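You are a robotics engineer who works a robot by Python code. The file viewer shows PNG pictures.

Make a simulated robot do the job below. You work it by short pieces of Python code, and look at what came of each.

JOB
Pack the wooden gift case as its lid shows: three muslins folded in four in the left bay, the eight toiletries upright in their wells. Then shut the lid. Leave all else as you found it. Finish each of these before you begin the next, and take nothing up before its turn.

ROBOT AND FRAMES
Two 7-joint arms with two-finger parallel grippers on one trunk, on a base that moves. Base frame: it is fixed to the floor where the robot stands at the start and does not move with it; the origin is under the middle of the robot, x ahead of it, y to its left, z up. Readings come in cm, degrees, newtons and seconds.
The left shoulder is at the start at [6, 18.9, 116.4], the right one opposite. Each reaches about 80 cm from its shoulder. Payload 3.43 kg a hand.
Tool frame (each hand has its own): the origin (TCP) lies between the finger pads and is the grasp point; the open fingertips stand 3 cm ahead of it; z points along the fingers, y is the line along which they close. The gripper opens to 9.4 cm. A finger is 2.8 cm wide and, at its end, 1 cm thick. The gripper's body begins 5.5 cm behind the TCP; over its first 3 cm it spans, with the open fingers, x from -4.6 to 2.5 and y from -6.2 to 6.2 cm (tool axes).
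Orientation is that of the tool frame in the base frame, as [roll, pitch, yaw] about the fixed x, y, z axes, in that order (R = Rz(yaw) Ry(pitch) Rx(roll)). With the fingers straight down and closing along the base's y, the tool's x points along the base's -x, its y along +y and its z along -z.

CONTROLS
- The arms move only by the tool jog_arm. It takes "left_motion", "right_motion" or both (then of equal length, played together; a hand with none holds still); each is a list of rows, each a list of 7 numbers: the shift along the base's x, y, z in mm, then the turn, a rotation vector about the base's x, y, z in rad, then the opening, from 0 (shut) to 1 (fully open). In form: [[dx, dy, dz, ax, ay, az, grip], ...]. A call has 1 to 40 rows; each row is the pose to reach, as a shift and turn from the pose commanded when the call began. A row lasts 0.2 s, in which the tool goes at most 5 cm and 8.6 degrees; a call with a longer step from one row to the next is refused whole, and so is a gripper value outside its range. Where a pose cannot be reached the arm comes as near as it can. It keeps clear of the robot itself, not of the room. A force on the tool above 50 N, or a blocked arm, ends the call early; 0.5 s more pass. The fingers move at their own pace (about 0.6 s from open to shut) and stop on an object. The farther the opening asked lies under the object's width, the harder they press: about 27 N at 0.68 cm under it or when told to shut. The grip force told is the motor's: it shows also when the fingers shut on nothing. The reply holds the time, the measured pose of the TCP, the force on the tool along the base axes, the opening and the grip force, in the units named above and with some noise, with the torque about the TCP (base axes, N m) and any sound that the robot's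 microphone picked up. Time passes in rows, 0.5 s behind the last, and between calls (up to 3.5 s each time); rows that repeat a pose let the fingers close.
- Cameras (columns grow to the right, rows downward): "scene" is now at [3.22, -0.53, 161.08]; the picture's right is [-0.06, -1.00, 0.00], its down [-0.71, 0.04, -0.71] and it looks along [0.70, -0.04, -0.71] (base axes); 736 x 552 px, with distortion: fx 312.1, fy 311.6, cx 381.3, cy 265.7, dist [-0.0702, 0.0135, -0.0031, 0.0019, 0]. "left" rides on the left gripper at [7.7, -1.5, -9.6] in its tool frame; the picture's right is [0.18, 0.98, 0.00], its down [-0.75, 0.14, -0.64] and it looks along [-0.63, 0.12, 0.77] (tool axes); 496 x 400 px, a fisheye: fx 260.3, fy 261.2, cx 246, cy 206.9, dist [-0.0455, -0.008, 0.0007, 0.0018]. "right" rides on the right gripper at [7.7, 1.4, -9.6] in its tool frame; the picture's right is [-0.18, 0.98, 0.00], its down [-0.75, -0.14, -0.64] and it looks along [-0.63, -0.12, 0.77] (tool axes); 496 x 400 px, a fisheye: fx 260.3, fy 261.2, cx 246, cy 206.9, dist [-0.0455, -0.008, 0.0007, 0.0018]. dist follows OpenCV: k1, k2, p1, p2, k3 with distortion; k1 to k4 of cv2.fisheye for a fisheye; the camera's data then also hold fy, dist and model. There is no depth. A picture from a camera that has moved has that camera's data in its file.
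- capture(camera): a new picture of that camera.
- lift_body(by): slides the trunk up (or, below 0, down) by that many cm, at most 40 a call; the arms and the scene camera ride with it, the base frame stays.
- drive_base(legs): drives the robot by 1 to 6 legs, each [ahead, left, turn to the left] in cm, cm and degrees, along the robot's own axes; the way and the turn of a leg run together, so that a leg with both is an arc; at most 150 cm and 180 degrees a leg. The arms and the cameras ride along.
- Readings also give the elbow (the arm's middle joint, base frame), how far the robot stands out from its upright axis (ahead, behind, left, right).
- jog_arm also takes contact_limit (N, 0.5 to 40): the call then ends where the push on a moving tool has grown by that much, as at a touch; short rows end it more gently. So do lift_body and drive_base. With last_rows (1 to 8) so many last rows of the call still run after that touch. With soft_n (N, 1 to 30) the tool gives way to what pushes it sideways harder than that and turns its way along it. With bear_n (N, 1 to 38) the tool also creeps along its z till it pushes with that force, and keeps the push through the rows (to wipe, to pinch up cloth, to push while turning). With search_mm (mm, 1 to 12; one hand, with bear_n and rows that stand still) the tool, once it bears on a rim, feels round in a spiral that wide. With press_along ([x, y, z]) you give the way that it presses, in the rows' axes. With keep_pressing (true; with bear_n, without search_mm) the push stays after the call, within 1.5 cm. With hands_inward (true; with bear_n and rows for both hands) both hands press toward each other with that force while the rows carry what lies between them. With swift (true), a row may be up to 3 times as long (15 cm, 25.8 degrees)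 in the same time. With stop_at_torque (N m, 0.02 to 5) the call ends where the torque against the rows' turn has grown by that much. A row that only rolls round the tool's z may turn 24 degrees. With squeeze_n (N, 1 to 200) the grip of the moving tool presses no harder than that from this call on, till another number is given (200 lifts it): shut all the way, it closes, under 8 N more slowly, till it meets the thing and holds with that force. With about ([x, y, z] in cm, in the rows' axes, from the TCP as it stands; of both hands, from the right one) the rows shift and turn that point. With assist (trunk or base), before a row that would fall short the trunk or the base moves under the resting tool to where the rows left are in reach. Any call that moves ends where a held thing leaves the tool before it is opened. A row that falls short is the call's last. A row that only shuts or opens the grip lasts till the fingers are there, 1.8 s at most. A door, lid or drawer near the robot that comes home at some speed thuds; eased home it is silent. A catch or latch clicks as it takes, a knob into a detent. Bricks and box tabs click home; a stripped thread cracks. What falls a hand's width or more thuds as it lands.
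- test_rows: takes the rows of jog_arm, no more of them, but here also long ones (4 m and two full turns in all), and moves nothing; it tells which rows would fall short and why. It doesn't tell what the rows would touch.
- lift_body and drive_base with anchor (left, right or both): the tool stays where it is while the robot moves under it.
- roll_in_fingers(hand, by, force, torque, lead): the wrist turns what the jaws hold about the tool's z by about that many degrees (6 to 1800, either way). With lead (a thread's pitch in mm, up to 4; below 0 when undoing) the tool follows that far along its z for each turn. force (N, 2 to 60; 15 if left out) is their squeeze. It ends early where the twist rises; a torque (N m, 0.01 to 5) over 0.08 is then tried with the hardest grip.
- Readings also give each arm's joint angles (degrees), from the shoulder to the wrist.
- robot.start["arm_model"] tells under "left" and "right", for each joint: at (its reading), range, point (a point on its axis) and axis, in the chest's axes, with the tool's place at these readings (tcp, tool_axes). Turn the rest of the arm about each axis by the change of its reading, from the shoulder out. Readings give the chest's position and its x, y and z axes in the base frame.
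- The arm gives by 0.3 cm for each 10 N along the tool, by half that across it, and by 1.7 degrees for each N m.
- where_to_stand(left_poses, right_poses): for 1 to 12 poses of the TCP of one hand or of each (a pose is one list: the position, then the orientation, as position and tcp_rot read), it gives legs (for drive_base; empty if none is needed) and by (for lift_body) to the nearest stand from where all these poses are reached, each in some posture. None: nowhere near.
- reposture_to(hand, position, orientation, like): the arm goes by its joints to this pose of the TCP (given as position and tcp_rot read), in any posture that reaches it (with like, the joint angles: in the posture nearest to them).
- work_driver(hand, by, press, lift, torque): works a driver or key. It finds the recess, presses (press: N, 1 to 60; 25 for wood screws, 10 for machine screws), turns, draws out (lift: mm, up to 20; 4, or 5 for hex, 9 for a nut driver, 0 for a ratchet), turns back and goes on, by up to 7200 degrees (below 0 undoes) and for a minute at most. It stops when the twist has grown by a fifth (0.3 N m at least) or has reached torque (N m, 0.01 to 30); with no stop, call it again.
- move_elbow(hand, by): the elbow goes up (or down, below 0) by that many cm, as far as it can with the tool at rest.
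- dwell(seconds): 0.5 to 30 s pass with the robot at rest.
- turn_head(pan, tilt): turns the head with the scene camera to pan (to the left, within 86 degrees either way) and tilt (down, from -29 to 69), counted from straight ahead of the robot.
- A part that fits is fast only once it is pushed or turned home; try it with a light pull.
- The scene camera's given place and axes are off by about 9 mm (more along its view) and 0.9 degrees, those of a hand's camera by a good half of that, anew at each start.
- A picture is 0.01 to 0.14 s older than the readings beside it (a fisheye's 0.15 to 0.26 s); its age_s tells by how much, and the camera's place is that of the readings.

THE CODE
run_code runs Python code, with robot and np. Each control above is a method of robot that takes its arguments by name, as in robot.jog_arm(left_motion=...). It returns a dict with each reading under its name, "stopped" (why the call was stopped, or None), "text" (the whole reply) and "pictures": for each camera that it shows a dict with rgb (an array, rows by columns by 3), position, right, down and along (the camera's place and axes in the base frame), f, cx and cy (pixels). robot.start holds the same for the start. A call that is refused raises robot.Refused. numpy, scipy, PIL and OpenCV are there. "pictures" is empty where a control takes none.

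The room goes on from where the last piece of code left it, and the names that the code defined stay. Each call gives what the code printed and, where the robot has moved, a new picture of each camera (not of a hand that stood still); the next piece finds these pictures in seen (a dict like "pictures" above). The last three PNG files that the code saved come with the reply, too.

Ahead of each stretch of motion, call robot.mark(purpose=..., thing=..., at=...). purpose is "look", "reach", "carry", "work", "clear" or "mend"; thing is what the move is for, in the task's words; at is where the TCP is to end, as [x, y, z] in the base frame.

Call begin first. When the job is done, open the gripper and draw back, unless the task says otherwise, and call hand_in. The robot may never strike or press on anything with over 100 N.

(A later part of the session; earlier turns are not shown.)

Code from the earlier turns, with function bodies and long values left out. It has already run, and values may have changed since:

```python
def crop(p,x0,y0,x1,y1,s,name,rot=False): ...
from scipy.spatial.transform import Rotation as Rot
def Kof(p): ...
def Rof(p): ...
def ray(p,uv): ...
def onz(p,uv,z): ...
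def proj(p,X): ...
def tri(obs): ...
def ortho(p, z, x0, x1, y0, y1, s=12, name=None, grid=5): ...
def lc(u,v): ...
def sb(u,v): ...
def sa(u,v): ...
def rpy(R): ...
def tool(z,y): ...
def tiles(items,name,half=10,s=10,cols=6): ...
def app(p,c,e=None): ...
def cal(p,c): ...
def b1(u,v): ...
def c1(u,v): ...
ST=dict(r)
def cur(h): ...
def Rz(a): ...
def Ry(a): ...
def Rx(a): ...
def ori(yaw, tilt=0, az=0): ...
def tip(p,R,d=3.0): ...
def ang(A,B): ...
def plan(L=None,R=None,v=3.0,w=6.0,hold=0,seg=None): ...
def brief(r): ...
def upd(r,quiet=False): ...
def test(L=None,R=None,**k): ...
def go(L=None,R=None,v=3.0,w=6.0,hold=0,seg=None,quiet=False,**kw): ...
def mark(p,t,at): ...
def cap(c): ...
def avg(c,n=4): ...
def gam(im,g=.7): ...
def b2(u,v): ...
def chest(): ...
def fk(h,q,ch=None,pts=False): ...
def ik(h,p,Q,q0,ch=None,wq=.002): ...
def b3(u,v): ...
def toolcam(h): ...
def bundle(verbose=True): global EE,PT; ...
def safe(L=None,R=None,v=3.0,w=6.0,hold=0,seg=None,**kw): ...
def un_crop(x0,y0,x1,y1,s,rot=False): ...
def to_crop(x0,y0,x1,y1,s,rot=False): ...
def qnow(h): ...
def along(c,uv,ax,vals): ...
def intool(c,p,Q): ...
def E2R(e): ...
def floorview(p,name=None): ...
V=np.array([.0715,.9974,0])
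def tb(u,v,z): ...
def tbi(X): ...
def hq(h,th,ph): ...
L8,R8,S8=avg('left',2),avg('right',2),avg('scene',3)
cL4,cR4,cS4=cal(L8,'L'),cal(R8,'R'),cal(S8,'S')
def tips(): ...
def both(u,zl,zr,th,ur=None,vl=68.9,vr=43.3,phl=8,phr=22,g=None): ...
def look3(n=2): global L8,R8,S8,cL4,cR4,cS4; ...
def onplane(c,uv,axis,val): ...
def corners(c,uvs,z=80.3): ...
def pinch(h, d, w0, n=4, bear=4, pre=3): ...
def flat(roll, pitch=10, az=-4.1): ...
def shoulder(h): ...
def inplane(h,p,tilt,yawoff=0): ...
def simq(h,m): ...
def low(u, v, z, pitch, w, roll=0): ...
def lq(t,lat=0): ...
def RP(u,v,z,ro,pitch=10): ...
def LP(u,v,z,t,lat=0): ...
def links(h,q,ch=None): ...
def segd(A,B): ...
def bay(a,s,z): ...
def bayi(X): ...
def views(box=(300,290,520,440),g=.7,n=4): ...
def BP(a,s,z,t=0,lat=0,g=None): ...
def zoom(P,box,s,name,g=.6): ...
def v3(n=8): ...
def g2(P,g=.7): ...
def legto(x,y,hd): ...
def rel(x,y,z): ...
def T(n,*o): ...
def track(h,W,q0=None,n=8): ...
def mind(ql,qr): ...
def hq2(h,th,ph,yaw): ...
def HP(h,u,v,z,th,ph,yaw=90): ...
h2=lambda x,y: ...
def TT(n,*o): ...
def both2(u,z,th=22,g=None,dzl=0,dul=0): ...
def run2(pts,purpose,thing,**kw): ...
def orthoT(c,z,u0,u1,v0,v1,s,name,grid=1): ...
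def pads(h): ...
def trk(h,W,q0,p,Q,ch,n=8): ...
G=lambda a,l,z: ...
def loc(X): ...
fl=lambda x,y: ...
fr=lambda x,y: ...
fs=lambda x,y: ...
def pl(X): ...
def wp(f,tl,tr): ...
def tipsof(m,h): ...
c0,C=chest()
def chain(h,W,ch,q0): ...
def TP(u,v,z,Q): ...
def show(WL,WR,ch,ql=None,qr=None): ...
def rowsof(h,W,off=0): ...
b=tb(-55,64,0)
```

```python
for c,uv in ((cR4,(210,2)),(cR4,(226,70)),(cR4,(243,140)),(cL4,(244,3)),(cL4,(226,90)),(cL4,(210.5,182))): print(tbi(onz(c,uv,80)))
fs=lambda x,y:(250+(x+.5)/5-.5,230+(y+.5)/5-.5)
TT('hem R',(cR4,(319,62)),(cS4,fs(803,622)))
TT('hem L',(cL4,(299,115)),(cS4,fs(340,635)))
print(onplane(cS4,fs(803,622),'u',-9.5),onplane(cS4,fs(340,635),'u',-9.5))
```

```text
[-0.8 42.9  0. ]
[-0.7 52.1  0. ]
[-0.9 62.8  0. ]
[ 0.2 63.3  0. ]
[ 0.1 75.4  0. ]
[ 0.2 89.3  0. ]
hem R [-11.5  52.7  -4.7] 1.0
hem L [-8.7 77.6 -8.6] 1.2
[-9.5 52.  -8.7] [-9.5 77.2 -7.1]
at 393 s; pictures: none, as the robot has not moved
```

```python
VL,VR=67.9,44.0
def both2(u,z,th=22,g=None,dzl=-.6,dul=0): return HP('left',u+dul,VL,z+dzl,th,-4)+(g,),HP('right',u,VR,z,th,8)+(g,)
run2([(-6,18.4,22),(1,17.7,24),(7,15.3,27),(10.5,13.2,29)],'work','grey muslin',v=[2,2,1.8,1.5],w=5)
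tips();views((300,220,500,370))
```

```text
left [42.71, 50.55, 95.21] [-151.1, -3.5, -95.9] F [-0.3, -2.0, -0.4] w 0.18 26.5 q [-16.5, 41.5, 7.3, 73.4, -8.3, 29.1, 111.8]
right [40.89, 26.18, 95.64] [-150.9, 6.8, -90.2] F [0.5, 2.4, -0.3] w 0.6 27.1 q [5.9, 42.0, -1.0, 84.5, 22.8, 28.3, -115.7]
t 396.3 base [-21.24, 51.54, -4.4] stopped None ["left joints allow a turn about the tool's z of: [280.0, -60.0]", "right joints allow a turn about the tool's z of: [280.0, -50.0]", 'stops so far: 2, the hardest at 50 N']
left tip [10.5 67.8 12.6]
right tip [10.5 43.9 13. ]
at 397 s; pictures: scene, right, left, l.png, r.png, s.png
```

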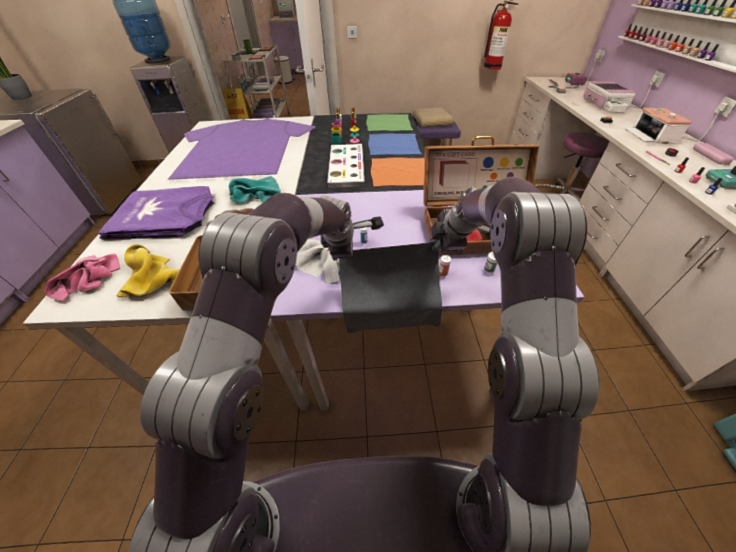

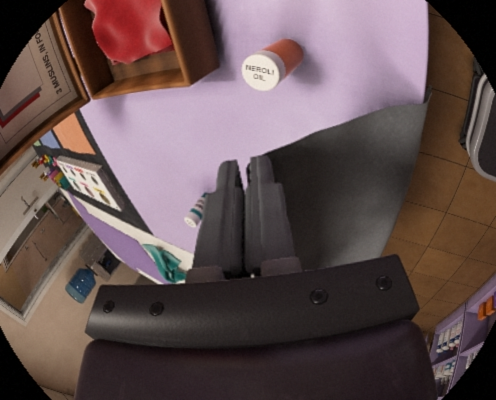

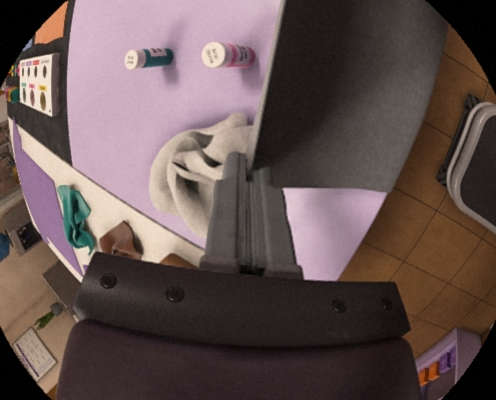

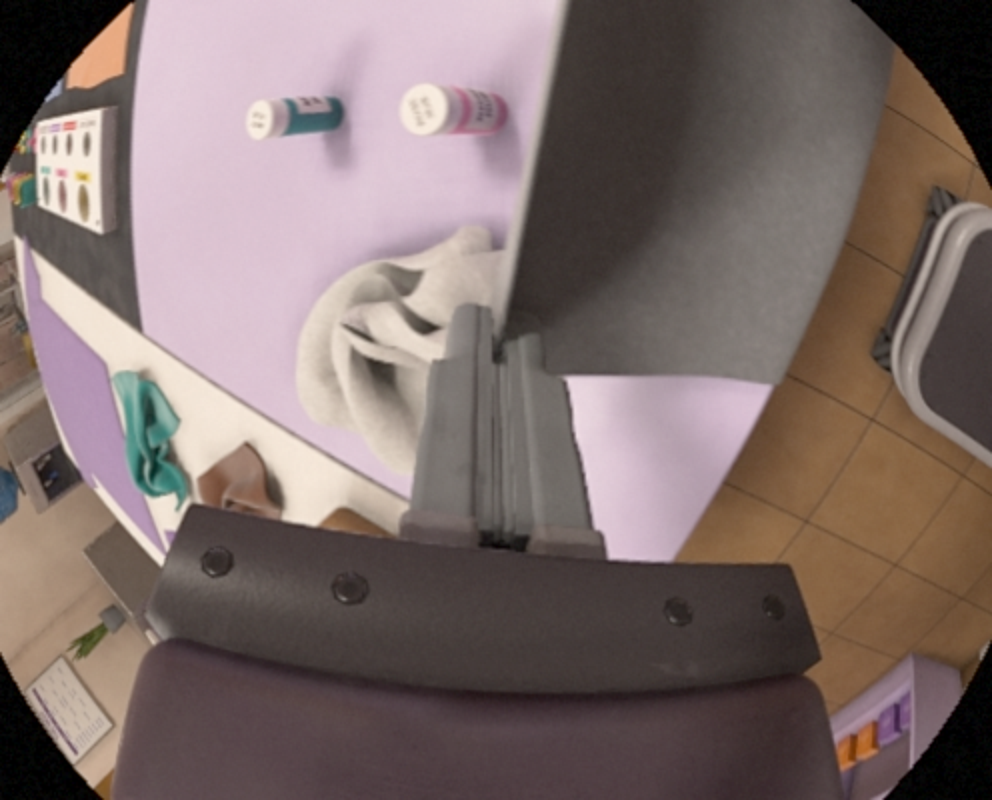

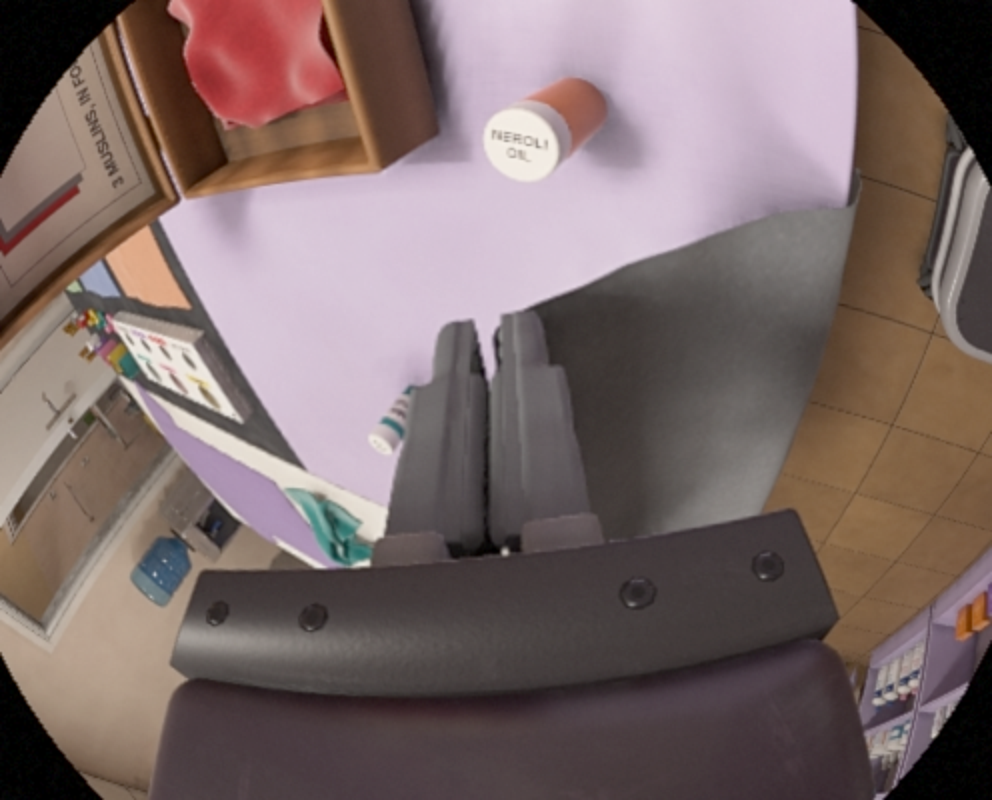

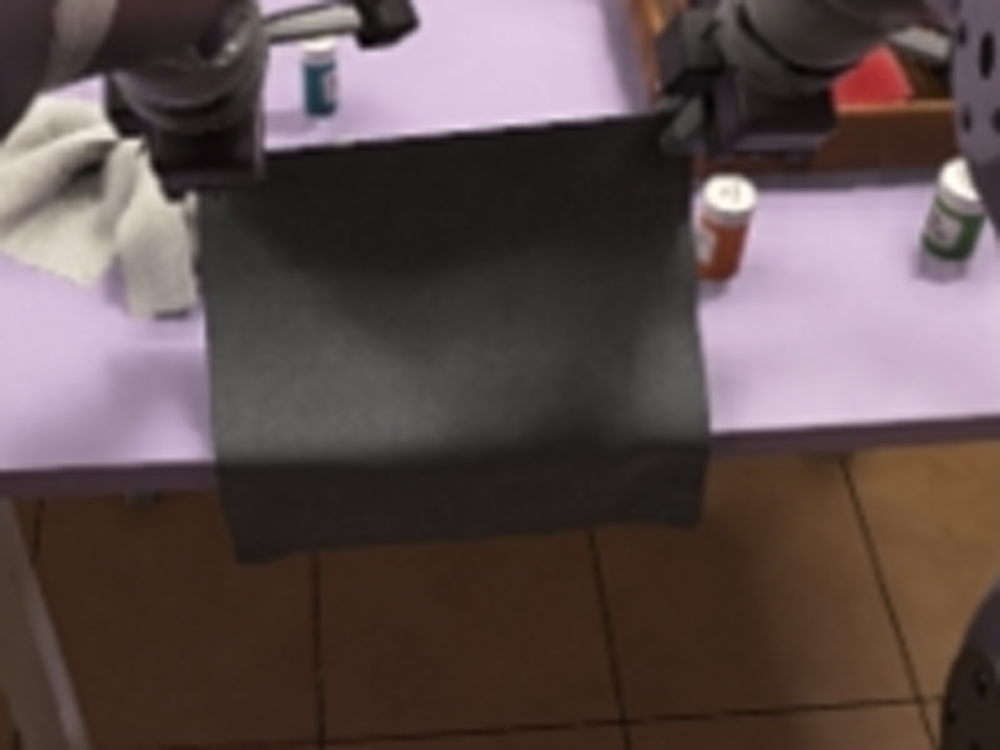

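```python
fs=lambda x,y:(300+(x+.5)/5-.5,220+(y+.5)/5-.5)
for uv in ((150,465),(800,430)): print('edge',tbi(onz(cS4,fs(*uv),80)))
for uv in ((150,492),(800,452)): print('under',onplane(cS4,fs(*uv),'u',0))
for uv in ((238,562),(320,548),(500,535),(640,522),(697,527)): print(onplane(cS4,fs(*uv),'u',-.5))
TT('hemR',(cR4,(429,86)),(cS4,fs(697,527)))
```

```text
edge [-0.2 73.4  0. ]
edge [-0.4 37.5  0. ]
under [ 0.  73.7 -2.8]
under [ 0.  36.9 -2.6]
[-0.5 69.3 -9.7]
[-0.5 64.5 -8.7]
[-0.5 53.9 -8.4]
[-0.5 45.6 -7.9]
[-0.5 42.1 -8.9]
hemR [-2.2 43.1 -6. ] 1.8
at 397 s; pictures: none, as the robot has not moved
```

```python
VL,VR=67.7,44.2
run2([(13.3,12.6,30),(15,11.5,30)],'work','grey muslin',v=1.3,w=5)
tips();views((300,220,500,370))
```

```text
left [47.1, 50.3, 93.43] [-150.0, -3.5, -96.5] F [-0.3, -0.8, -0.4] w 0.18 27.2 q [-15.1, 52.3, 3.9, 61.1, -6.2, 32.6, 107.9]
right [45.43, 26.17, 94.23] [-149.6, 7.2, -90.1] F [-0.2, 0.7, -0.8] w 0.6 26.6 q [5.2, 51.8, -3.2, 71.9, 20.9, 31.6, -112.4]
t 398.8 base [-21.24, 51.54, -4.4] stopped None ["left joints allow a turn about the tool's z of: [280.0, -60.0]", "right joints allow a turn about the tool's z of: [280.0, -60.0]", 'stops so far: 2, the hardest at 50 N']
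left tip [15.  67.8 10.8]
right tip [15.  44.3 11.7]
at 399 s; pictures: scene, right, left, l.png, r.png, s.png
```

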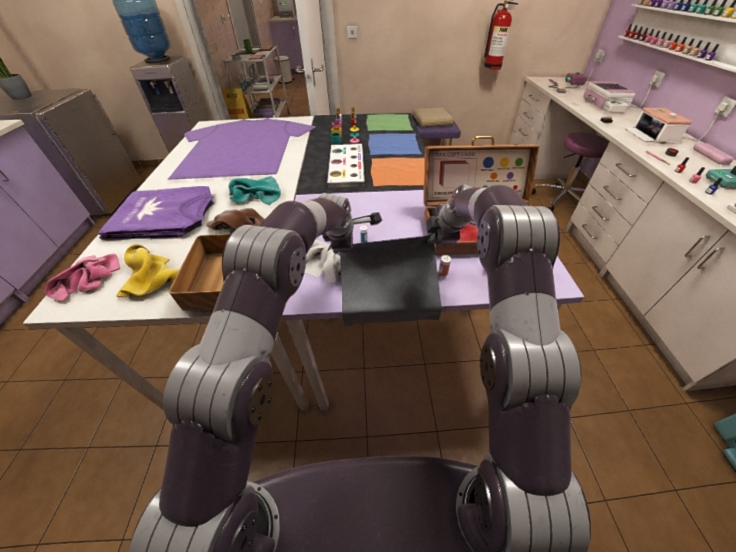

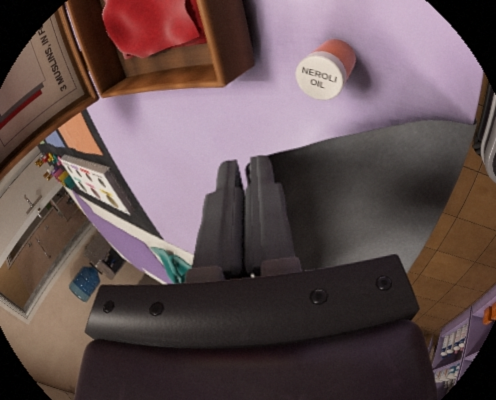

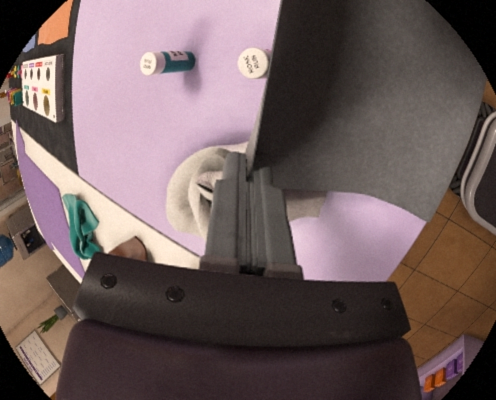

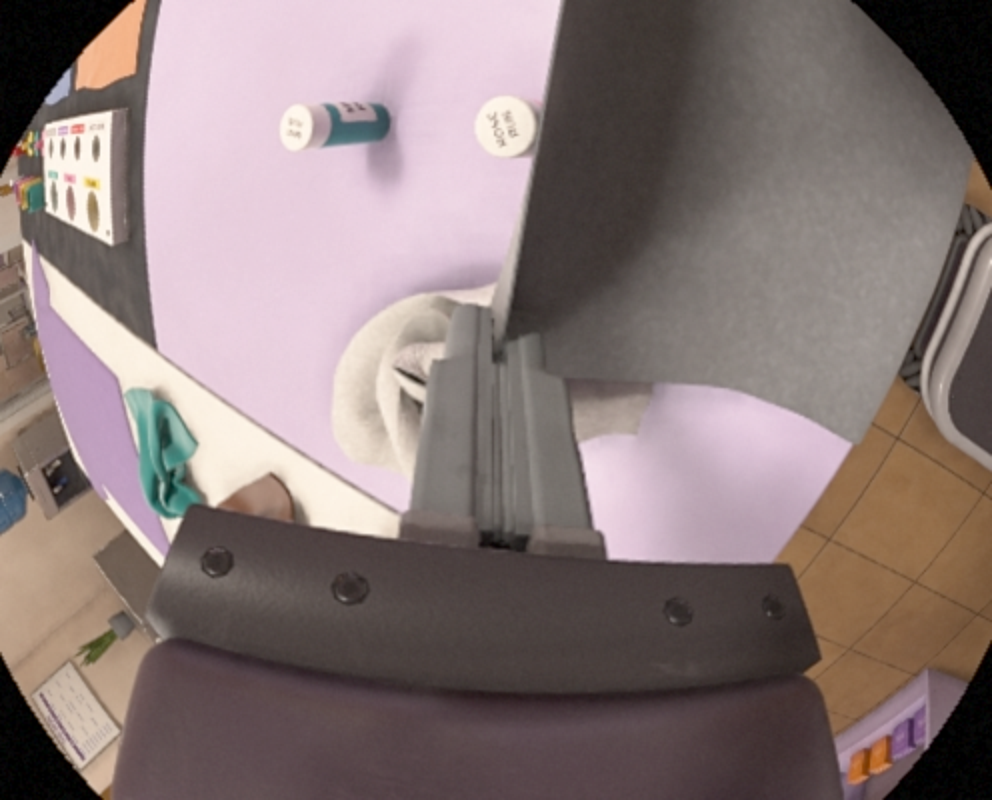

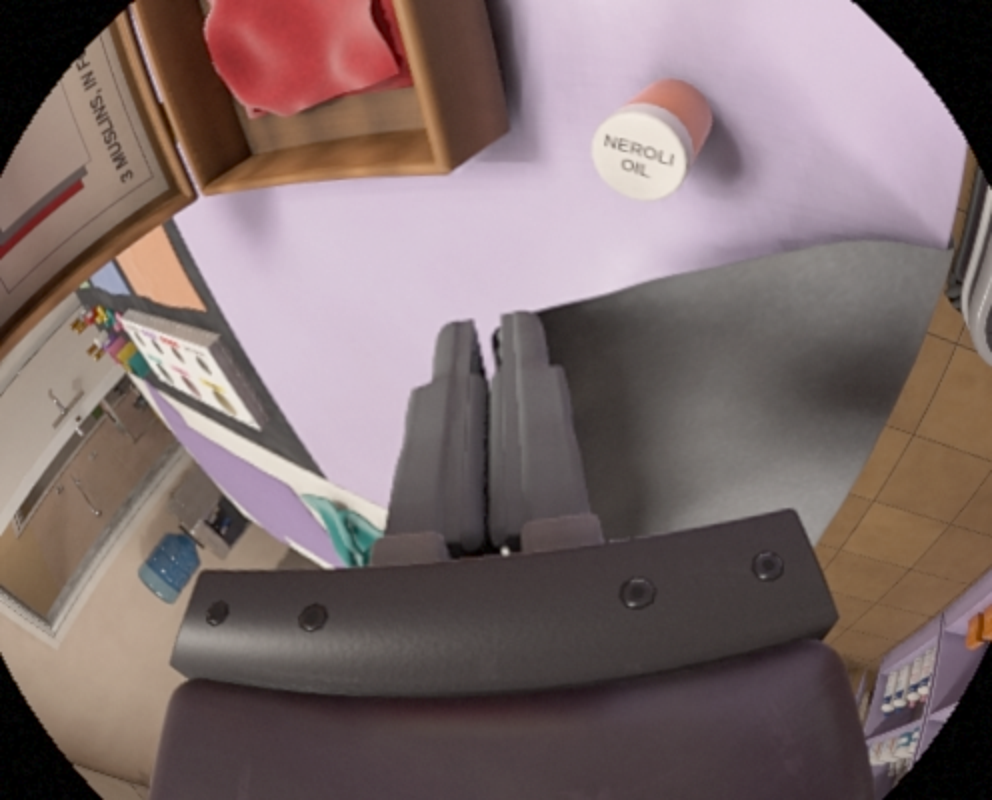

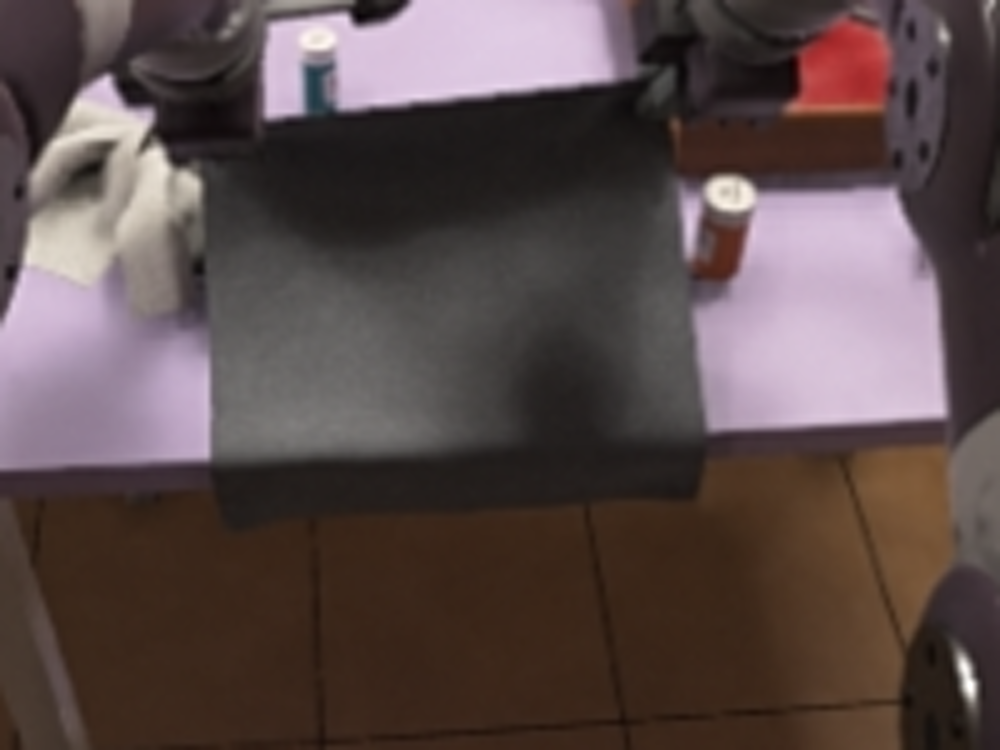

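```python
run2([(15.8,12.9,30)],'work','grey muslin',v=.8,w=5)
tips();views((300,220,500,370))
```

```text
left [47.92, 50.16, 94.95] [-149.6, -3.5, -96.0] F [-0.3, -0.4, -0.5] w 0.18 27.5 q [-15.0, 53.6, 2.2, 58.0, -6.2, 35.8, 108.1]
right [46.22, 26.06, 95.44] [-149.8, 6.7, -90.1] F [-0.1, 1.2, -0.6] w 0.6 26.6 q [5.1, 53.1, -4.6, 68.5, 18.1, 34.9, -109.5]
t 400.2 base [-21.24, 51.54, -4.4] stopped None ["left joints allow a turn about the tool's z of: [280.0, -60.0]", "right joints allow a turn about the tool's z of: [280.0, -60.0]", 'stops so far: 2, the hardest at 50 N']
left tip [15.8 67.7 12.4]
right tip [15.8 44.2 12.9]
at 401 s; pictures: scene, right, left, l.png, r.png, s.png
```

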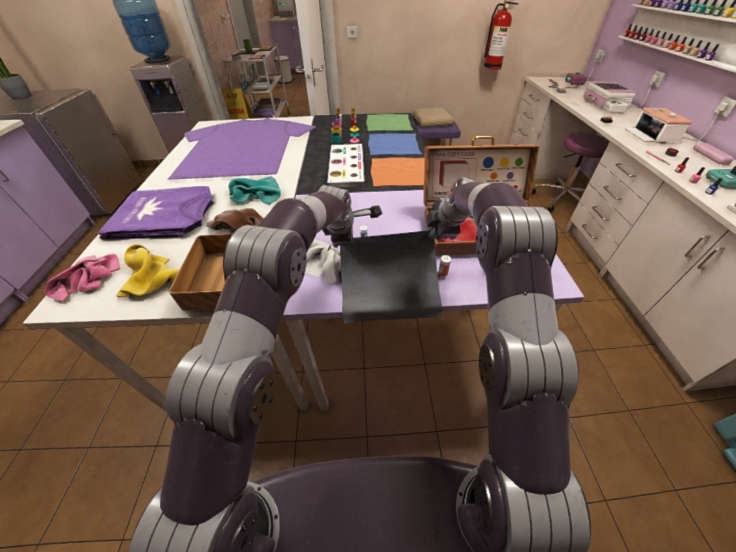

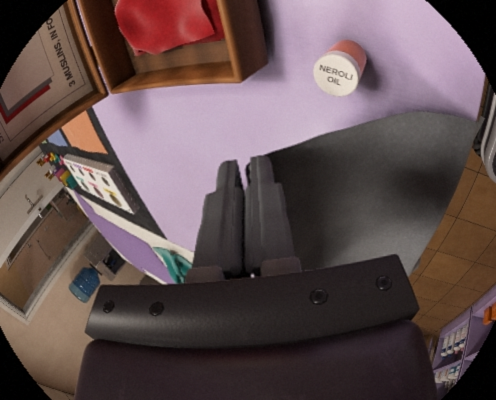

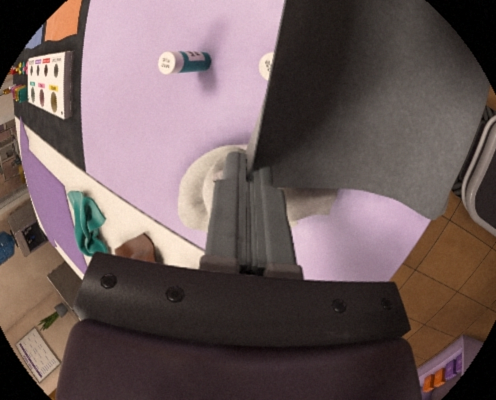

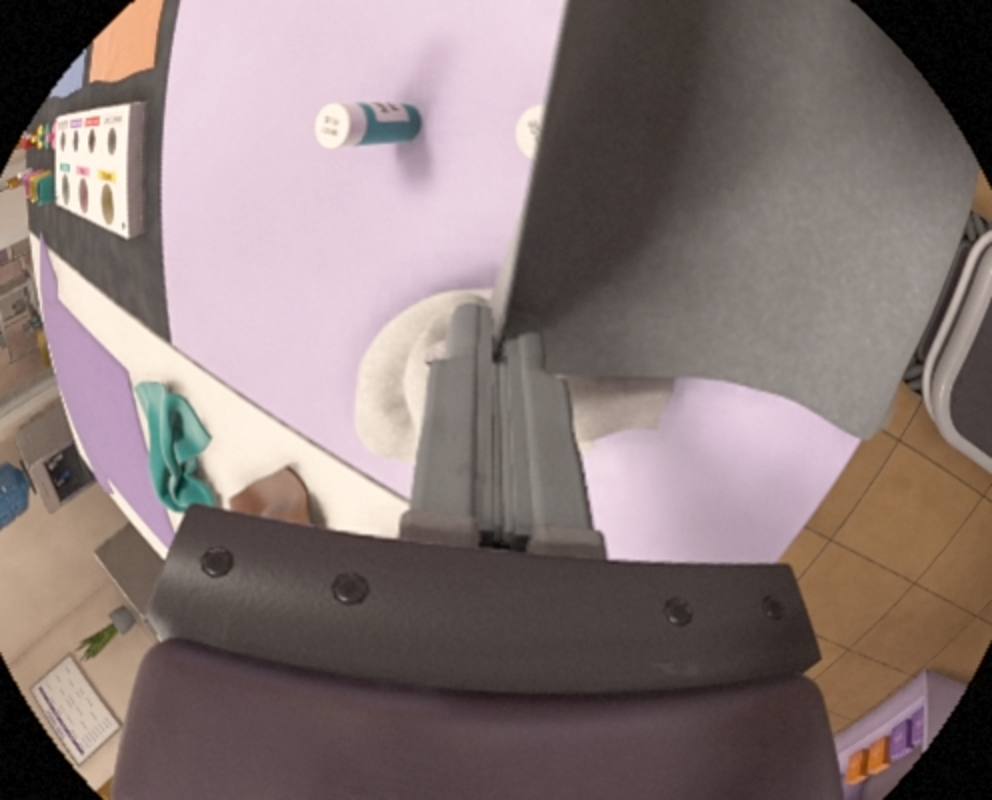

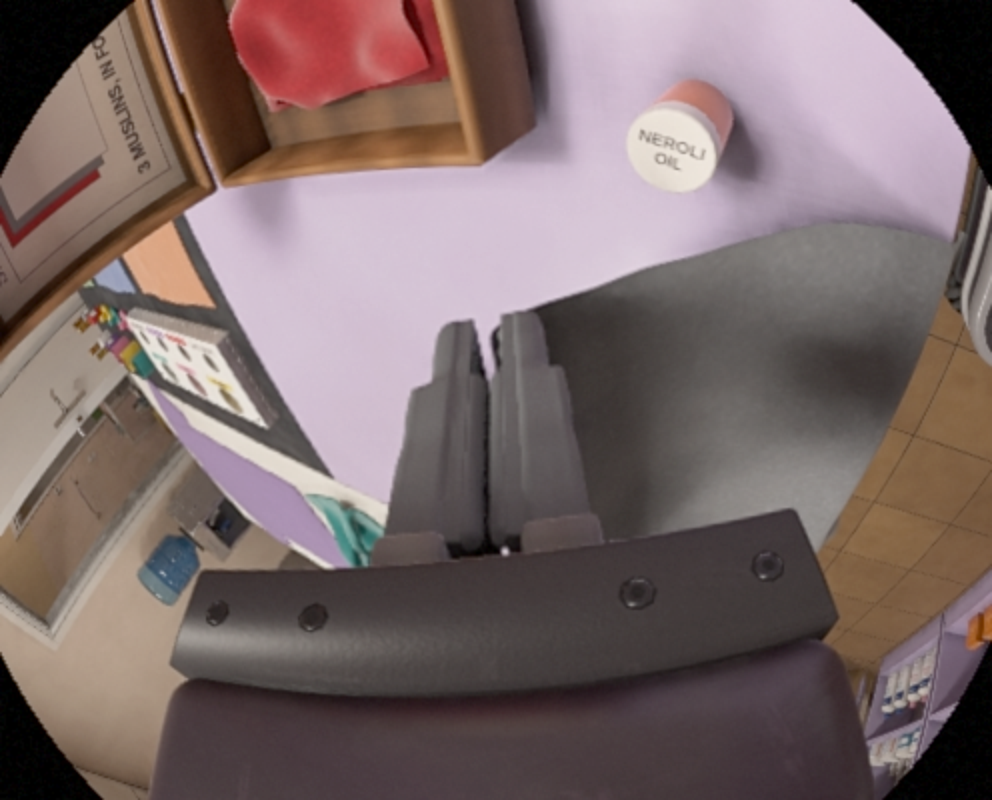

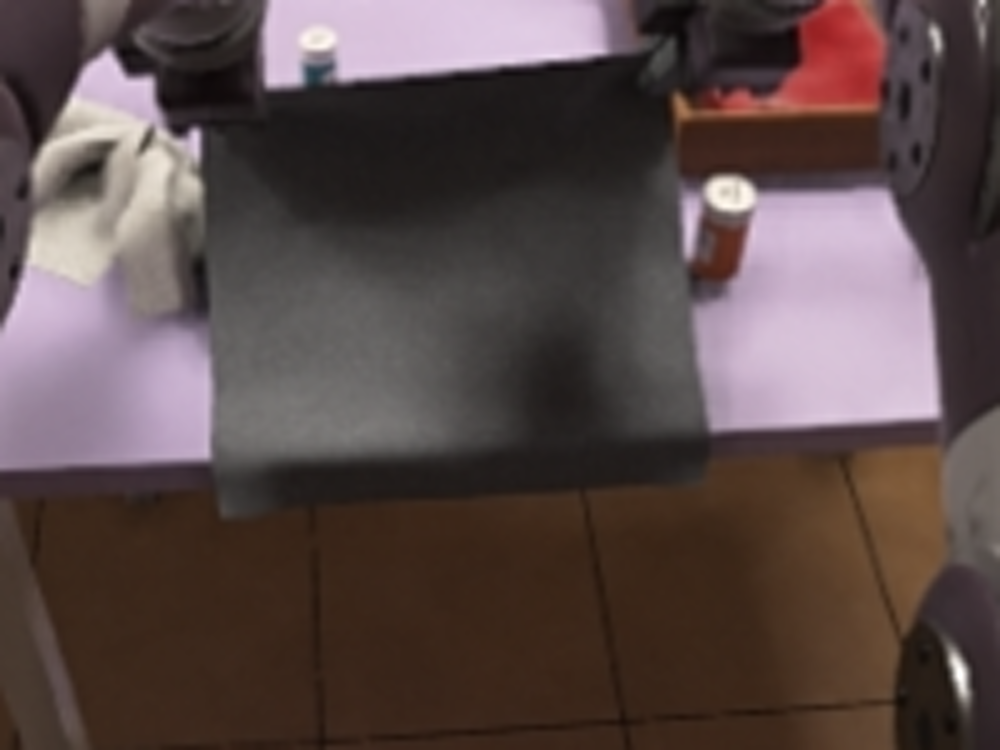

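```python
run2([(14.6,9.5,28,None,-.6,.3),(10,6.2,26,None,-.5,.6),(5,4,25,None,-.3,1),(1.5,3,25,None,-.2,1.4)],'work','grey muslin',v=1.6,w=5)
tips();views((300,240,500,370))
```

```text
left [35.22, 50.96, 85.45] [-155.3, -3.4, -95.5] F [-0.4, -0.7, -0.3] w 0.18 27.0 q [-19.0, 36.8, 20.6, 85.9, -19.8, 12.8, 126.8]
right [32.11, 26.98, 85.65] [-154.7, 7.6, -90.7] F [0.2, 0.7, -0.5] w 0.6 26.9 q [7.0, 31.8, 21.7, 95.4, 58.5, 13.2, -154.1]
t 403.6 base [-21.24, 51.54, -4.4] stopped None ["left joints allow a turn about the tool's z of: [300.0, -50.0]", "right joints allow a turn about the tool's z of: [330.0, -50.0]", 'stops so far: 2, the hardest at 50 N']
left tip [ 2.8 67.7  2.7]
right tip [ 1.5 44.1  3. ]
at 404 s; pictures: scene, right, left, l.png, r.png, s.png
```

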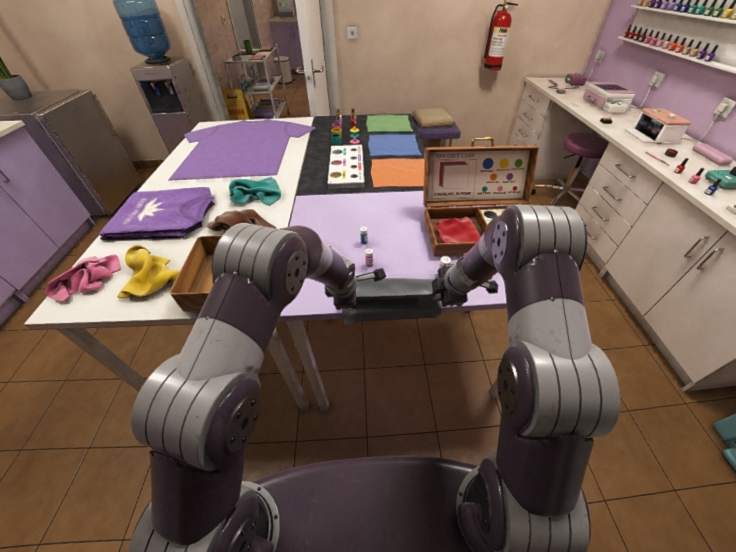

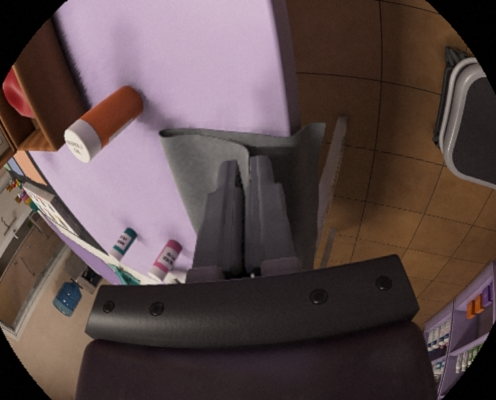

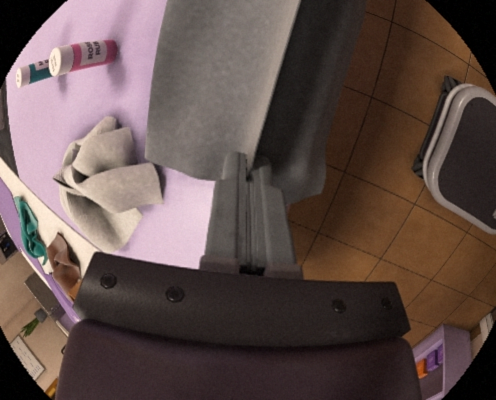

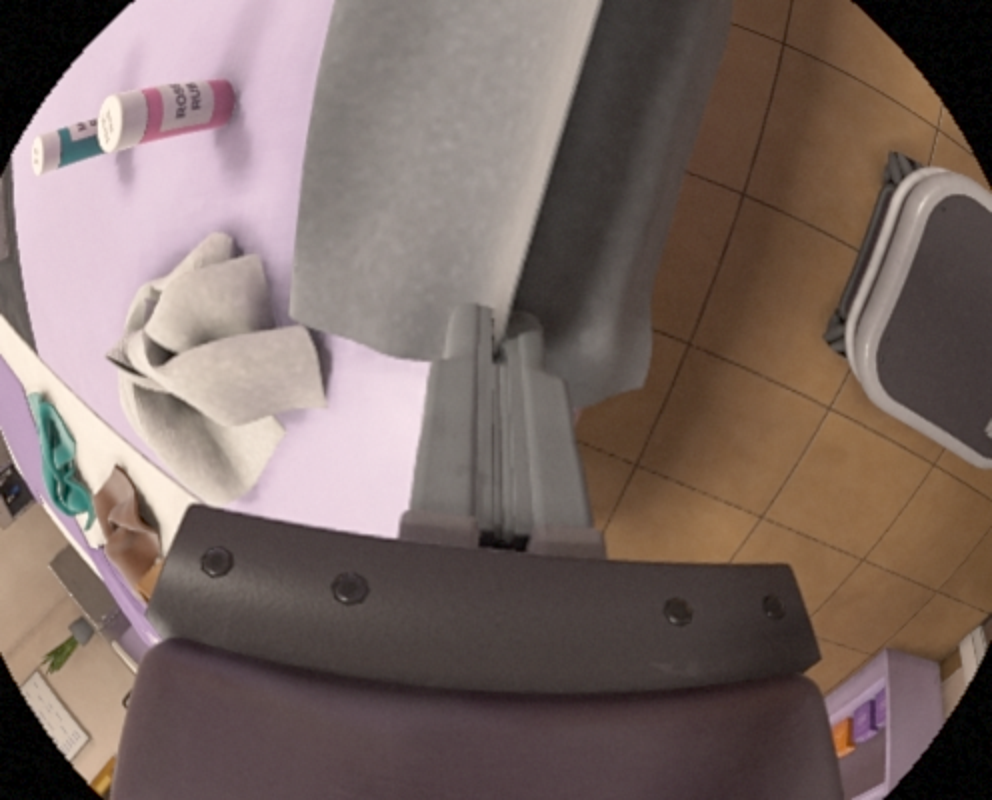

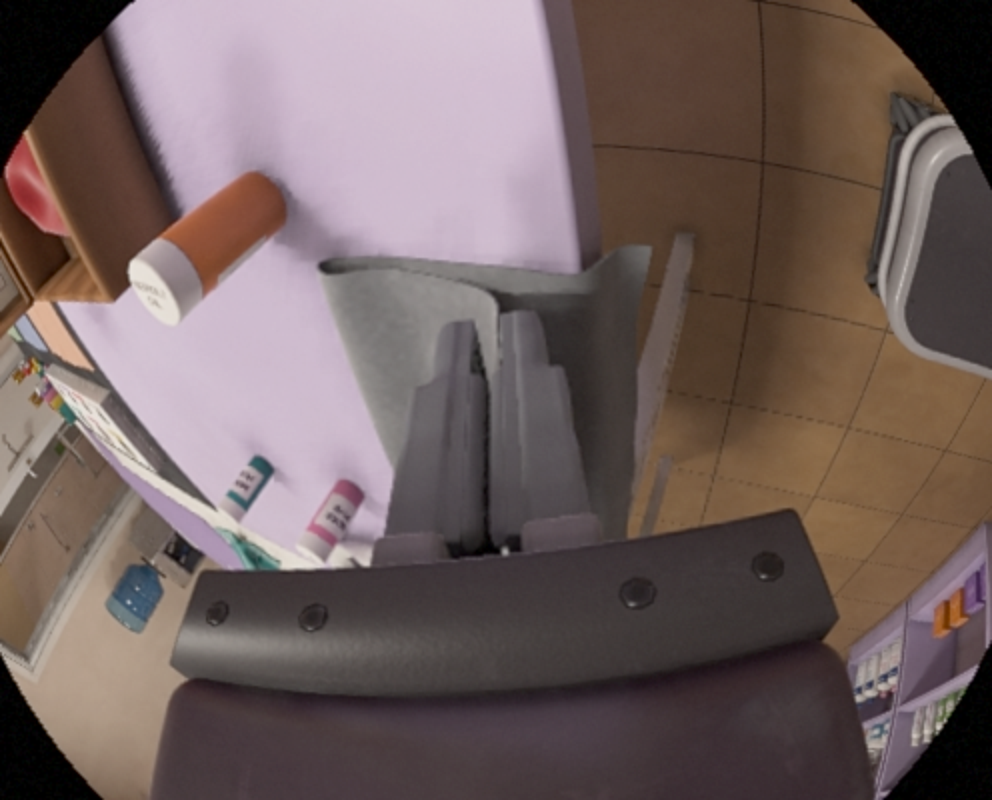

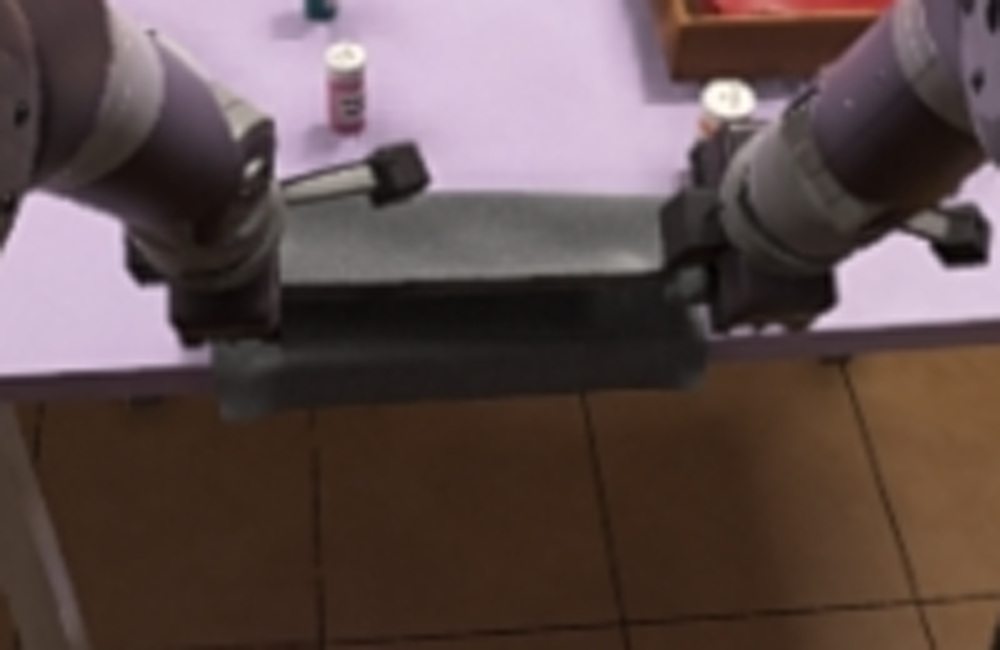

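```python
fs=lambda x,y:(300+(x+.5)/5-.5,240+(y+.5)/5-.5);h=lambda x,y:((x+.5)/2-.5,(y+.5)/2-.5)
print('R spine',[tbi(onz(cR4,h(*a),80.6)) for a in ((318,266),(350,345),(390,460))],'edge',tbi(onz(cR4,h(580,272),80)))
print('L spine',[tbi(onz(cL4,h(*a),80.6)) for a in ((291,315),(305,150),(333,3))])
print('S spine',[tbi(onz(cS4,fs(*a),80.6)) for a in ((300,194),(450,191),(640,197))])
TT('hemR',(cR4,h(652,247)),(cS4,fs(703,383)))
TT('hemL',(cL4,h(643,386)),(cS4,fs(222,418)))
print(onplane(cR4,h(652,247),'v',42.6),onplane(cL4,h(643,386),'v',69.3), tbi(onz(cL4,h(578,408),80)))
for uv,v in (((652,290),65),((690,170),60),((725,40),55)): print(onplane(cL4,h(*uv),'u',-1.5),onplane(cL4,h(*uv),'u',-.5))
```

```text
R spine [array([ 9.6, 43. ,  0.6]), array([ 9.9, 47.1,  0.6]), array([11.2, 55.9,  0.6])] edge [-0.4 43.   0. ]
L spine [array([12.3, 70.6,  0.6]), array([12. , 63.6,  0.6]), array([11.7, 57.7,  0.6])]
S spine [array([11.7, 64.9,  0.6]), array([11.3, 55.9,  0.6]), array([10. , 44.7,  0.6])]
hemR [-2.2 42.9 -1.7] 2.0
hemL [-1.8 69.7 -2.6] 0.1
[-2.4 42.6 -1.3] [-1.8 69.3 -1.8] [ 0.  70.1  0. ]
[-1.5 59.6 18.5] [ -0.5  71.1 -19.1]
[-1.5 60.5 18.5] [ -0.5  62.4 -20. ]
[-1.5 61.5 18.9] [ -0.5  51.6 -23.7]
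at 404 s; pictures: none, as the robot has not moved
```

```python
look3(8);zoom(R8,(150,105,340,200),7,'r.png',.55);zoom(L8,(130,120,340,230),6,'l.png',.55)
print(tbi(cR4['position']),tbi(cL4['position']))
```

```text
[-4.7 34.4 12.4] [-1.4 60.7 15.1]
at 404 s; pictures: r.png, l.png
```

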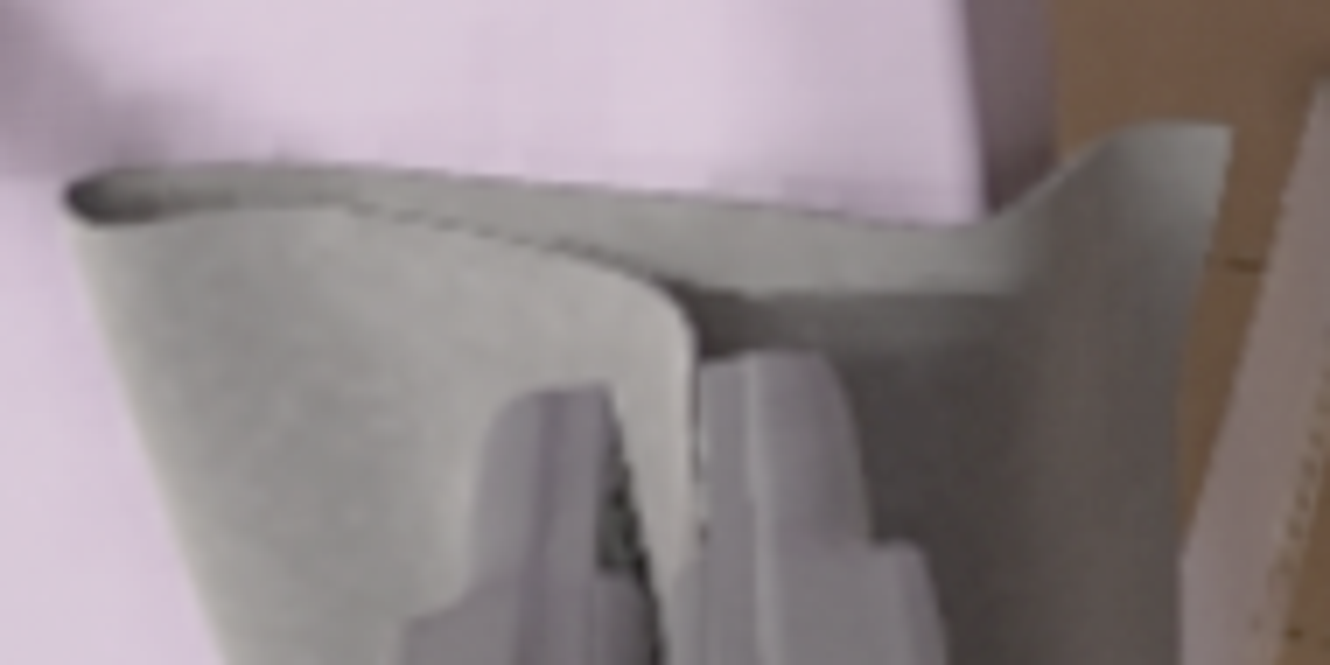

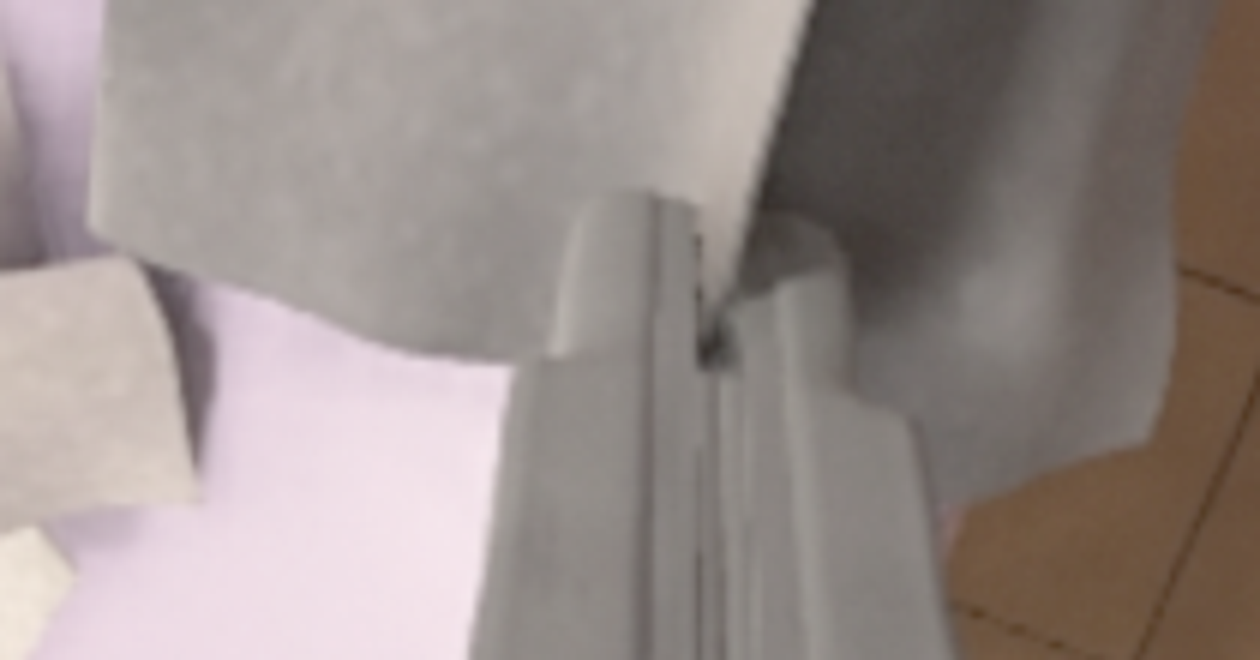

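```python
fr=lambda x,y:(150+(x+.5)/7-.5,105+(y+.5)/7-.5);fl=lambda x,y:(130+(x+.5)/6-.5,120+(y+.5)/6-.5)
bot=[(1230,130),(1140,122),(1060,175),(980,225),(700,190),(300,162),(110,168),(65,200)]
top=[(65,200),(100,225),(300,205),(560,250),(670,290),(695,350),(690,560)]
for v in (42.8,43.4):
  for P in (bot,top):
    X=np.array([onplane(cR4,fr(*a),'v',v) for a in P]);print(v,X[:,[0,2]].tolist(),np.linalg.norm(np.diff(X,axis=0),axis=1).sum().round(1))
for v in (69.2,69.8):
    print([onplane(cL4,fl(*a),'v',v)[[0,2]].tolist() for a in ((88,228),(250,290),(400,352),(510,365),(950,510),(1040,470),(1150,442))])
```

```text
42.8 [[-2.3, -1.6], [-1.5, -1.6], [-1.0, -0.5], [-0.5, 0.4], [2.1, 0.2], [6.6, 0.1], [9.1, 0.3], [9.3, 0.9]] 13.3
42.8 [[9.3, 0.9], [8.4, 1.3], [6.1, 0.8], [3.0, 1.3], [1.7, 1.7], [1.2, 2.5], [0.3, 4.7]] 11.2
43.4 [[-2.2, -2.6], [-1.3, -2.5], [-0.7, -1.4], [-0.2, -0.5], [2.6, -0.6], [7.4, -0.8], [10.1, -0.6], [10.3, 0.0]] 14.1
43.4 [[10.3, 0.0], [9.4, 0.5], [6.9, 0.0], [3.5, 0.5], [2.2, 1.0], [1.6, 1.7], [0.6, 4.1]] 11.9
[[10.4, 2.7], [7.9, 2.7], [5.8, 2.7], [4.7, 2.1], [-0.1, 1.6], [-0.8, 0.1], [-1.8, -1.5]]
[[11.2, 1.8], [8.5, 1.8], [6.3, 1.8], [5.2, 1.2], [-0.0, 0.6], [-0.7, -1.0], [-1.9, -2.7]]
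at 404 s; pictures: none, as the robot has not moved
```

```python
run2([(1.1,2.2,25,None,0,-1.7)],'work','grey muslin',v=1.2,w=5,quiet=True)
tips()
Lw=[HP('left',-.7,VL,2.3,25,-4)+(.3,),HP('left',-4,VL+.3,5.5,26,-4)+(.35,),TP(-4,73,8,ori(66,33,-25))+(.42,)]
Rw=[HP('right',1,VR,2.3,25,8)+(.3,),HP('right',-2.6,VR,5.5,25,5)+(.35,),TP(-5,48,6.5,ori(90,25,-1))+(.45,)]
mark('clear','grey muslin',Rw[-1][0])
safe(L=Lw,R=Rw,seg=[1,4,5])
views((300,240,500,370))
```

```text
left tip [-0.6 67.7  2.2]
right tip [ 1.2 44.2  2.2]
left [28.53, 57.29, 90.55] [-146.8, -0.8, -114.0] F [0.0, 0.4, -0.4] w 3.78 0.1 q [-10.1, 14.8, 27.4, 110.4, -48.7, -8.0, 130.5]
right [25.89, 31.67, 89.25] [-155.1, -0.4, -89.8] F [0.0, 0.0, -0.2] w 4.2 0.0 q [-3.0, 26.9, 6.2, 121.8, 52.1, 0.2, -143.4]
t 407.4 base [-21.24, 51.54, -4.4] stopped None ["left joints allow a turn about the tool's z of: [360.0, -50.0]", "right joints allow a turn about the tool's z of: [360.0, -240.0]", 'stops so far: 2, the hardest at 50 N']
at 407 s; pictures: scene, right, left, l.png, r.png, s.png
```

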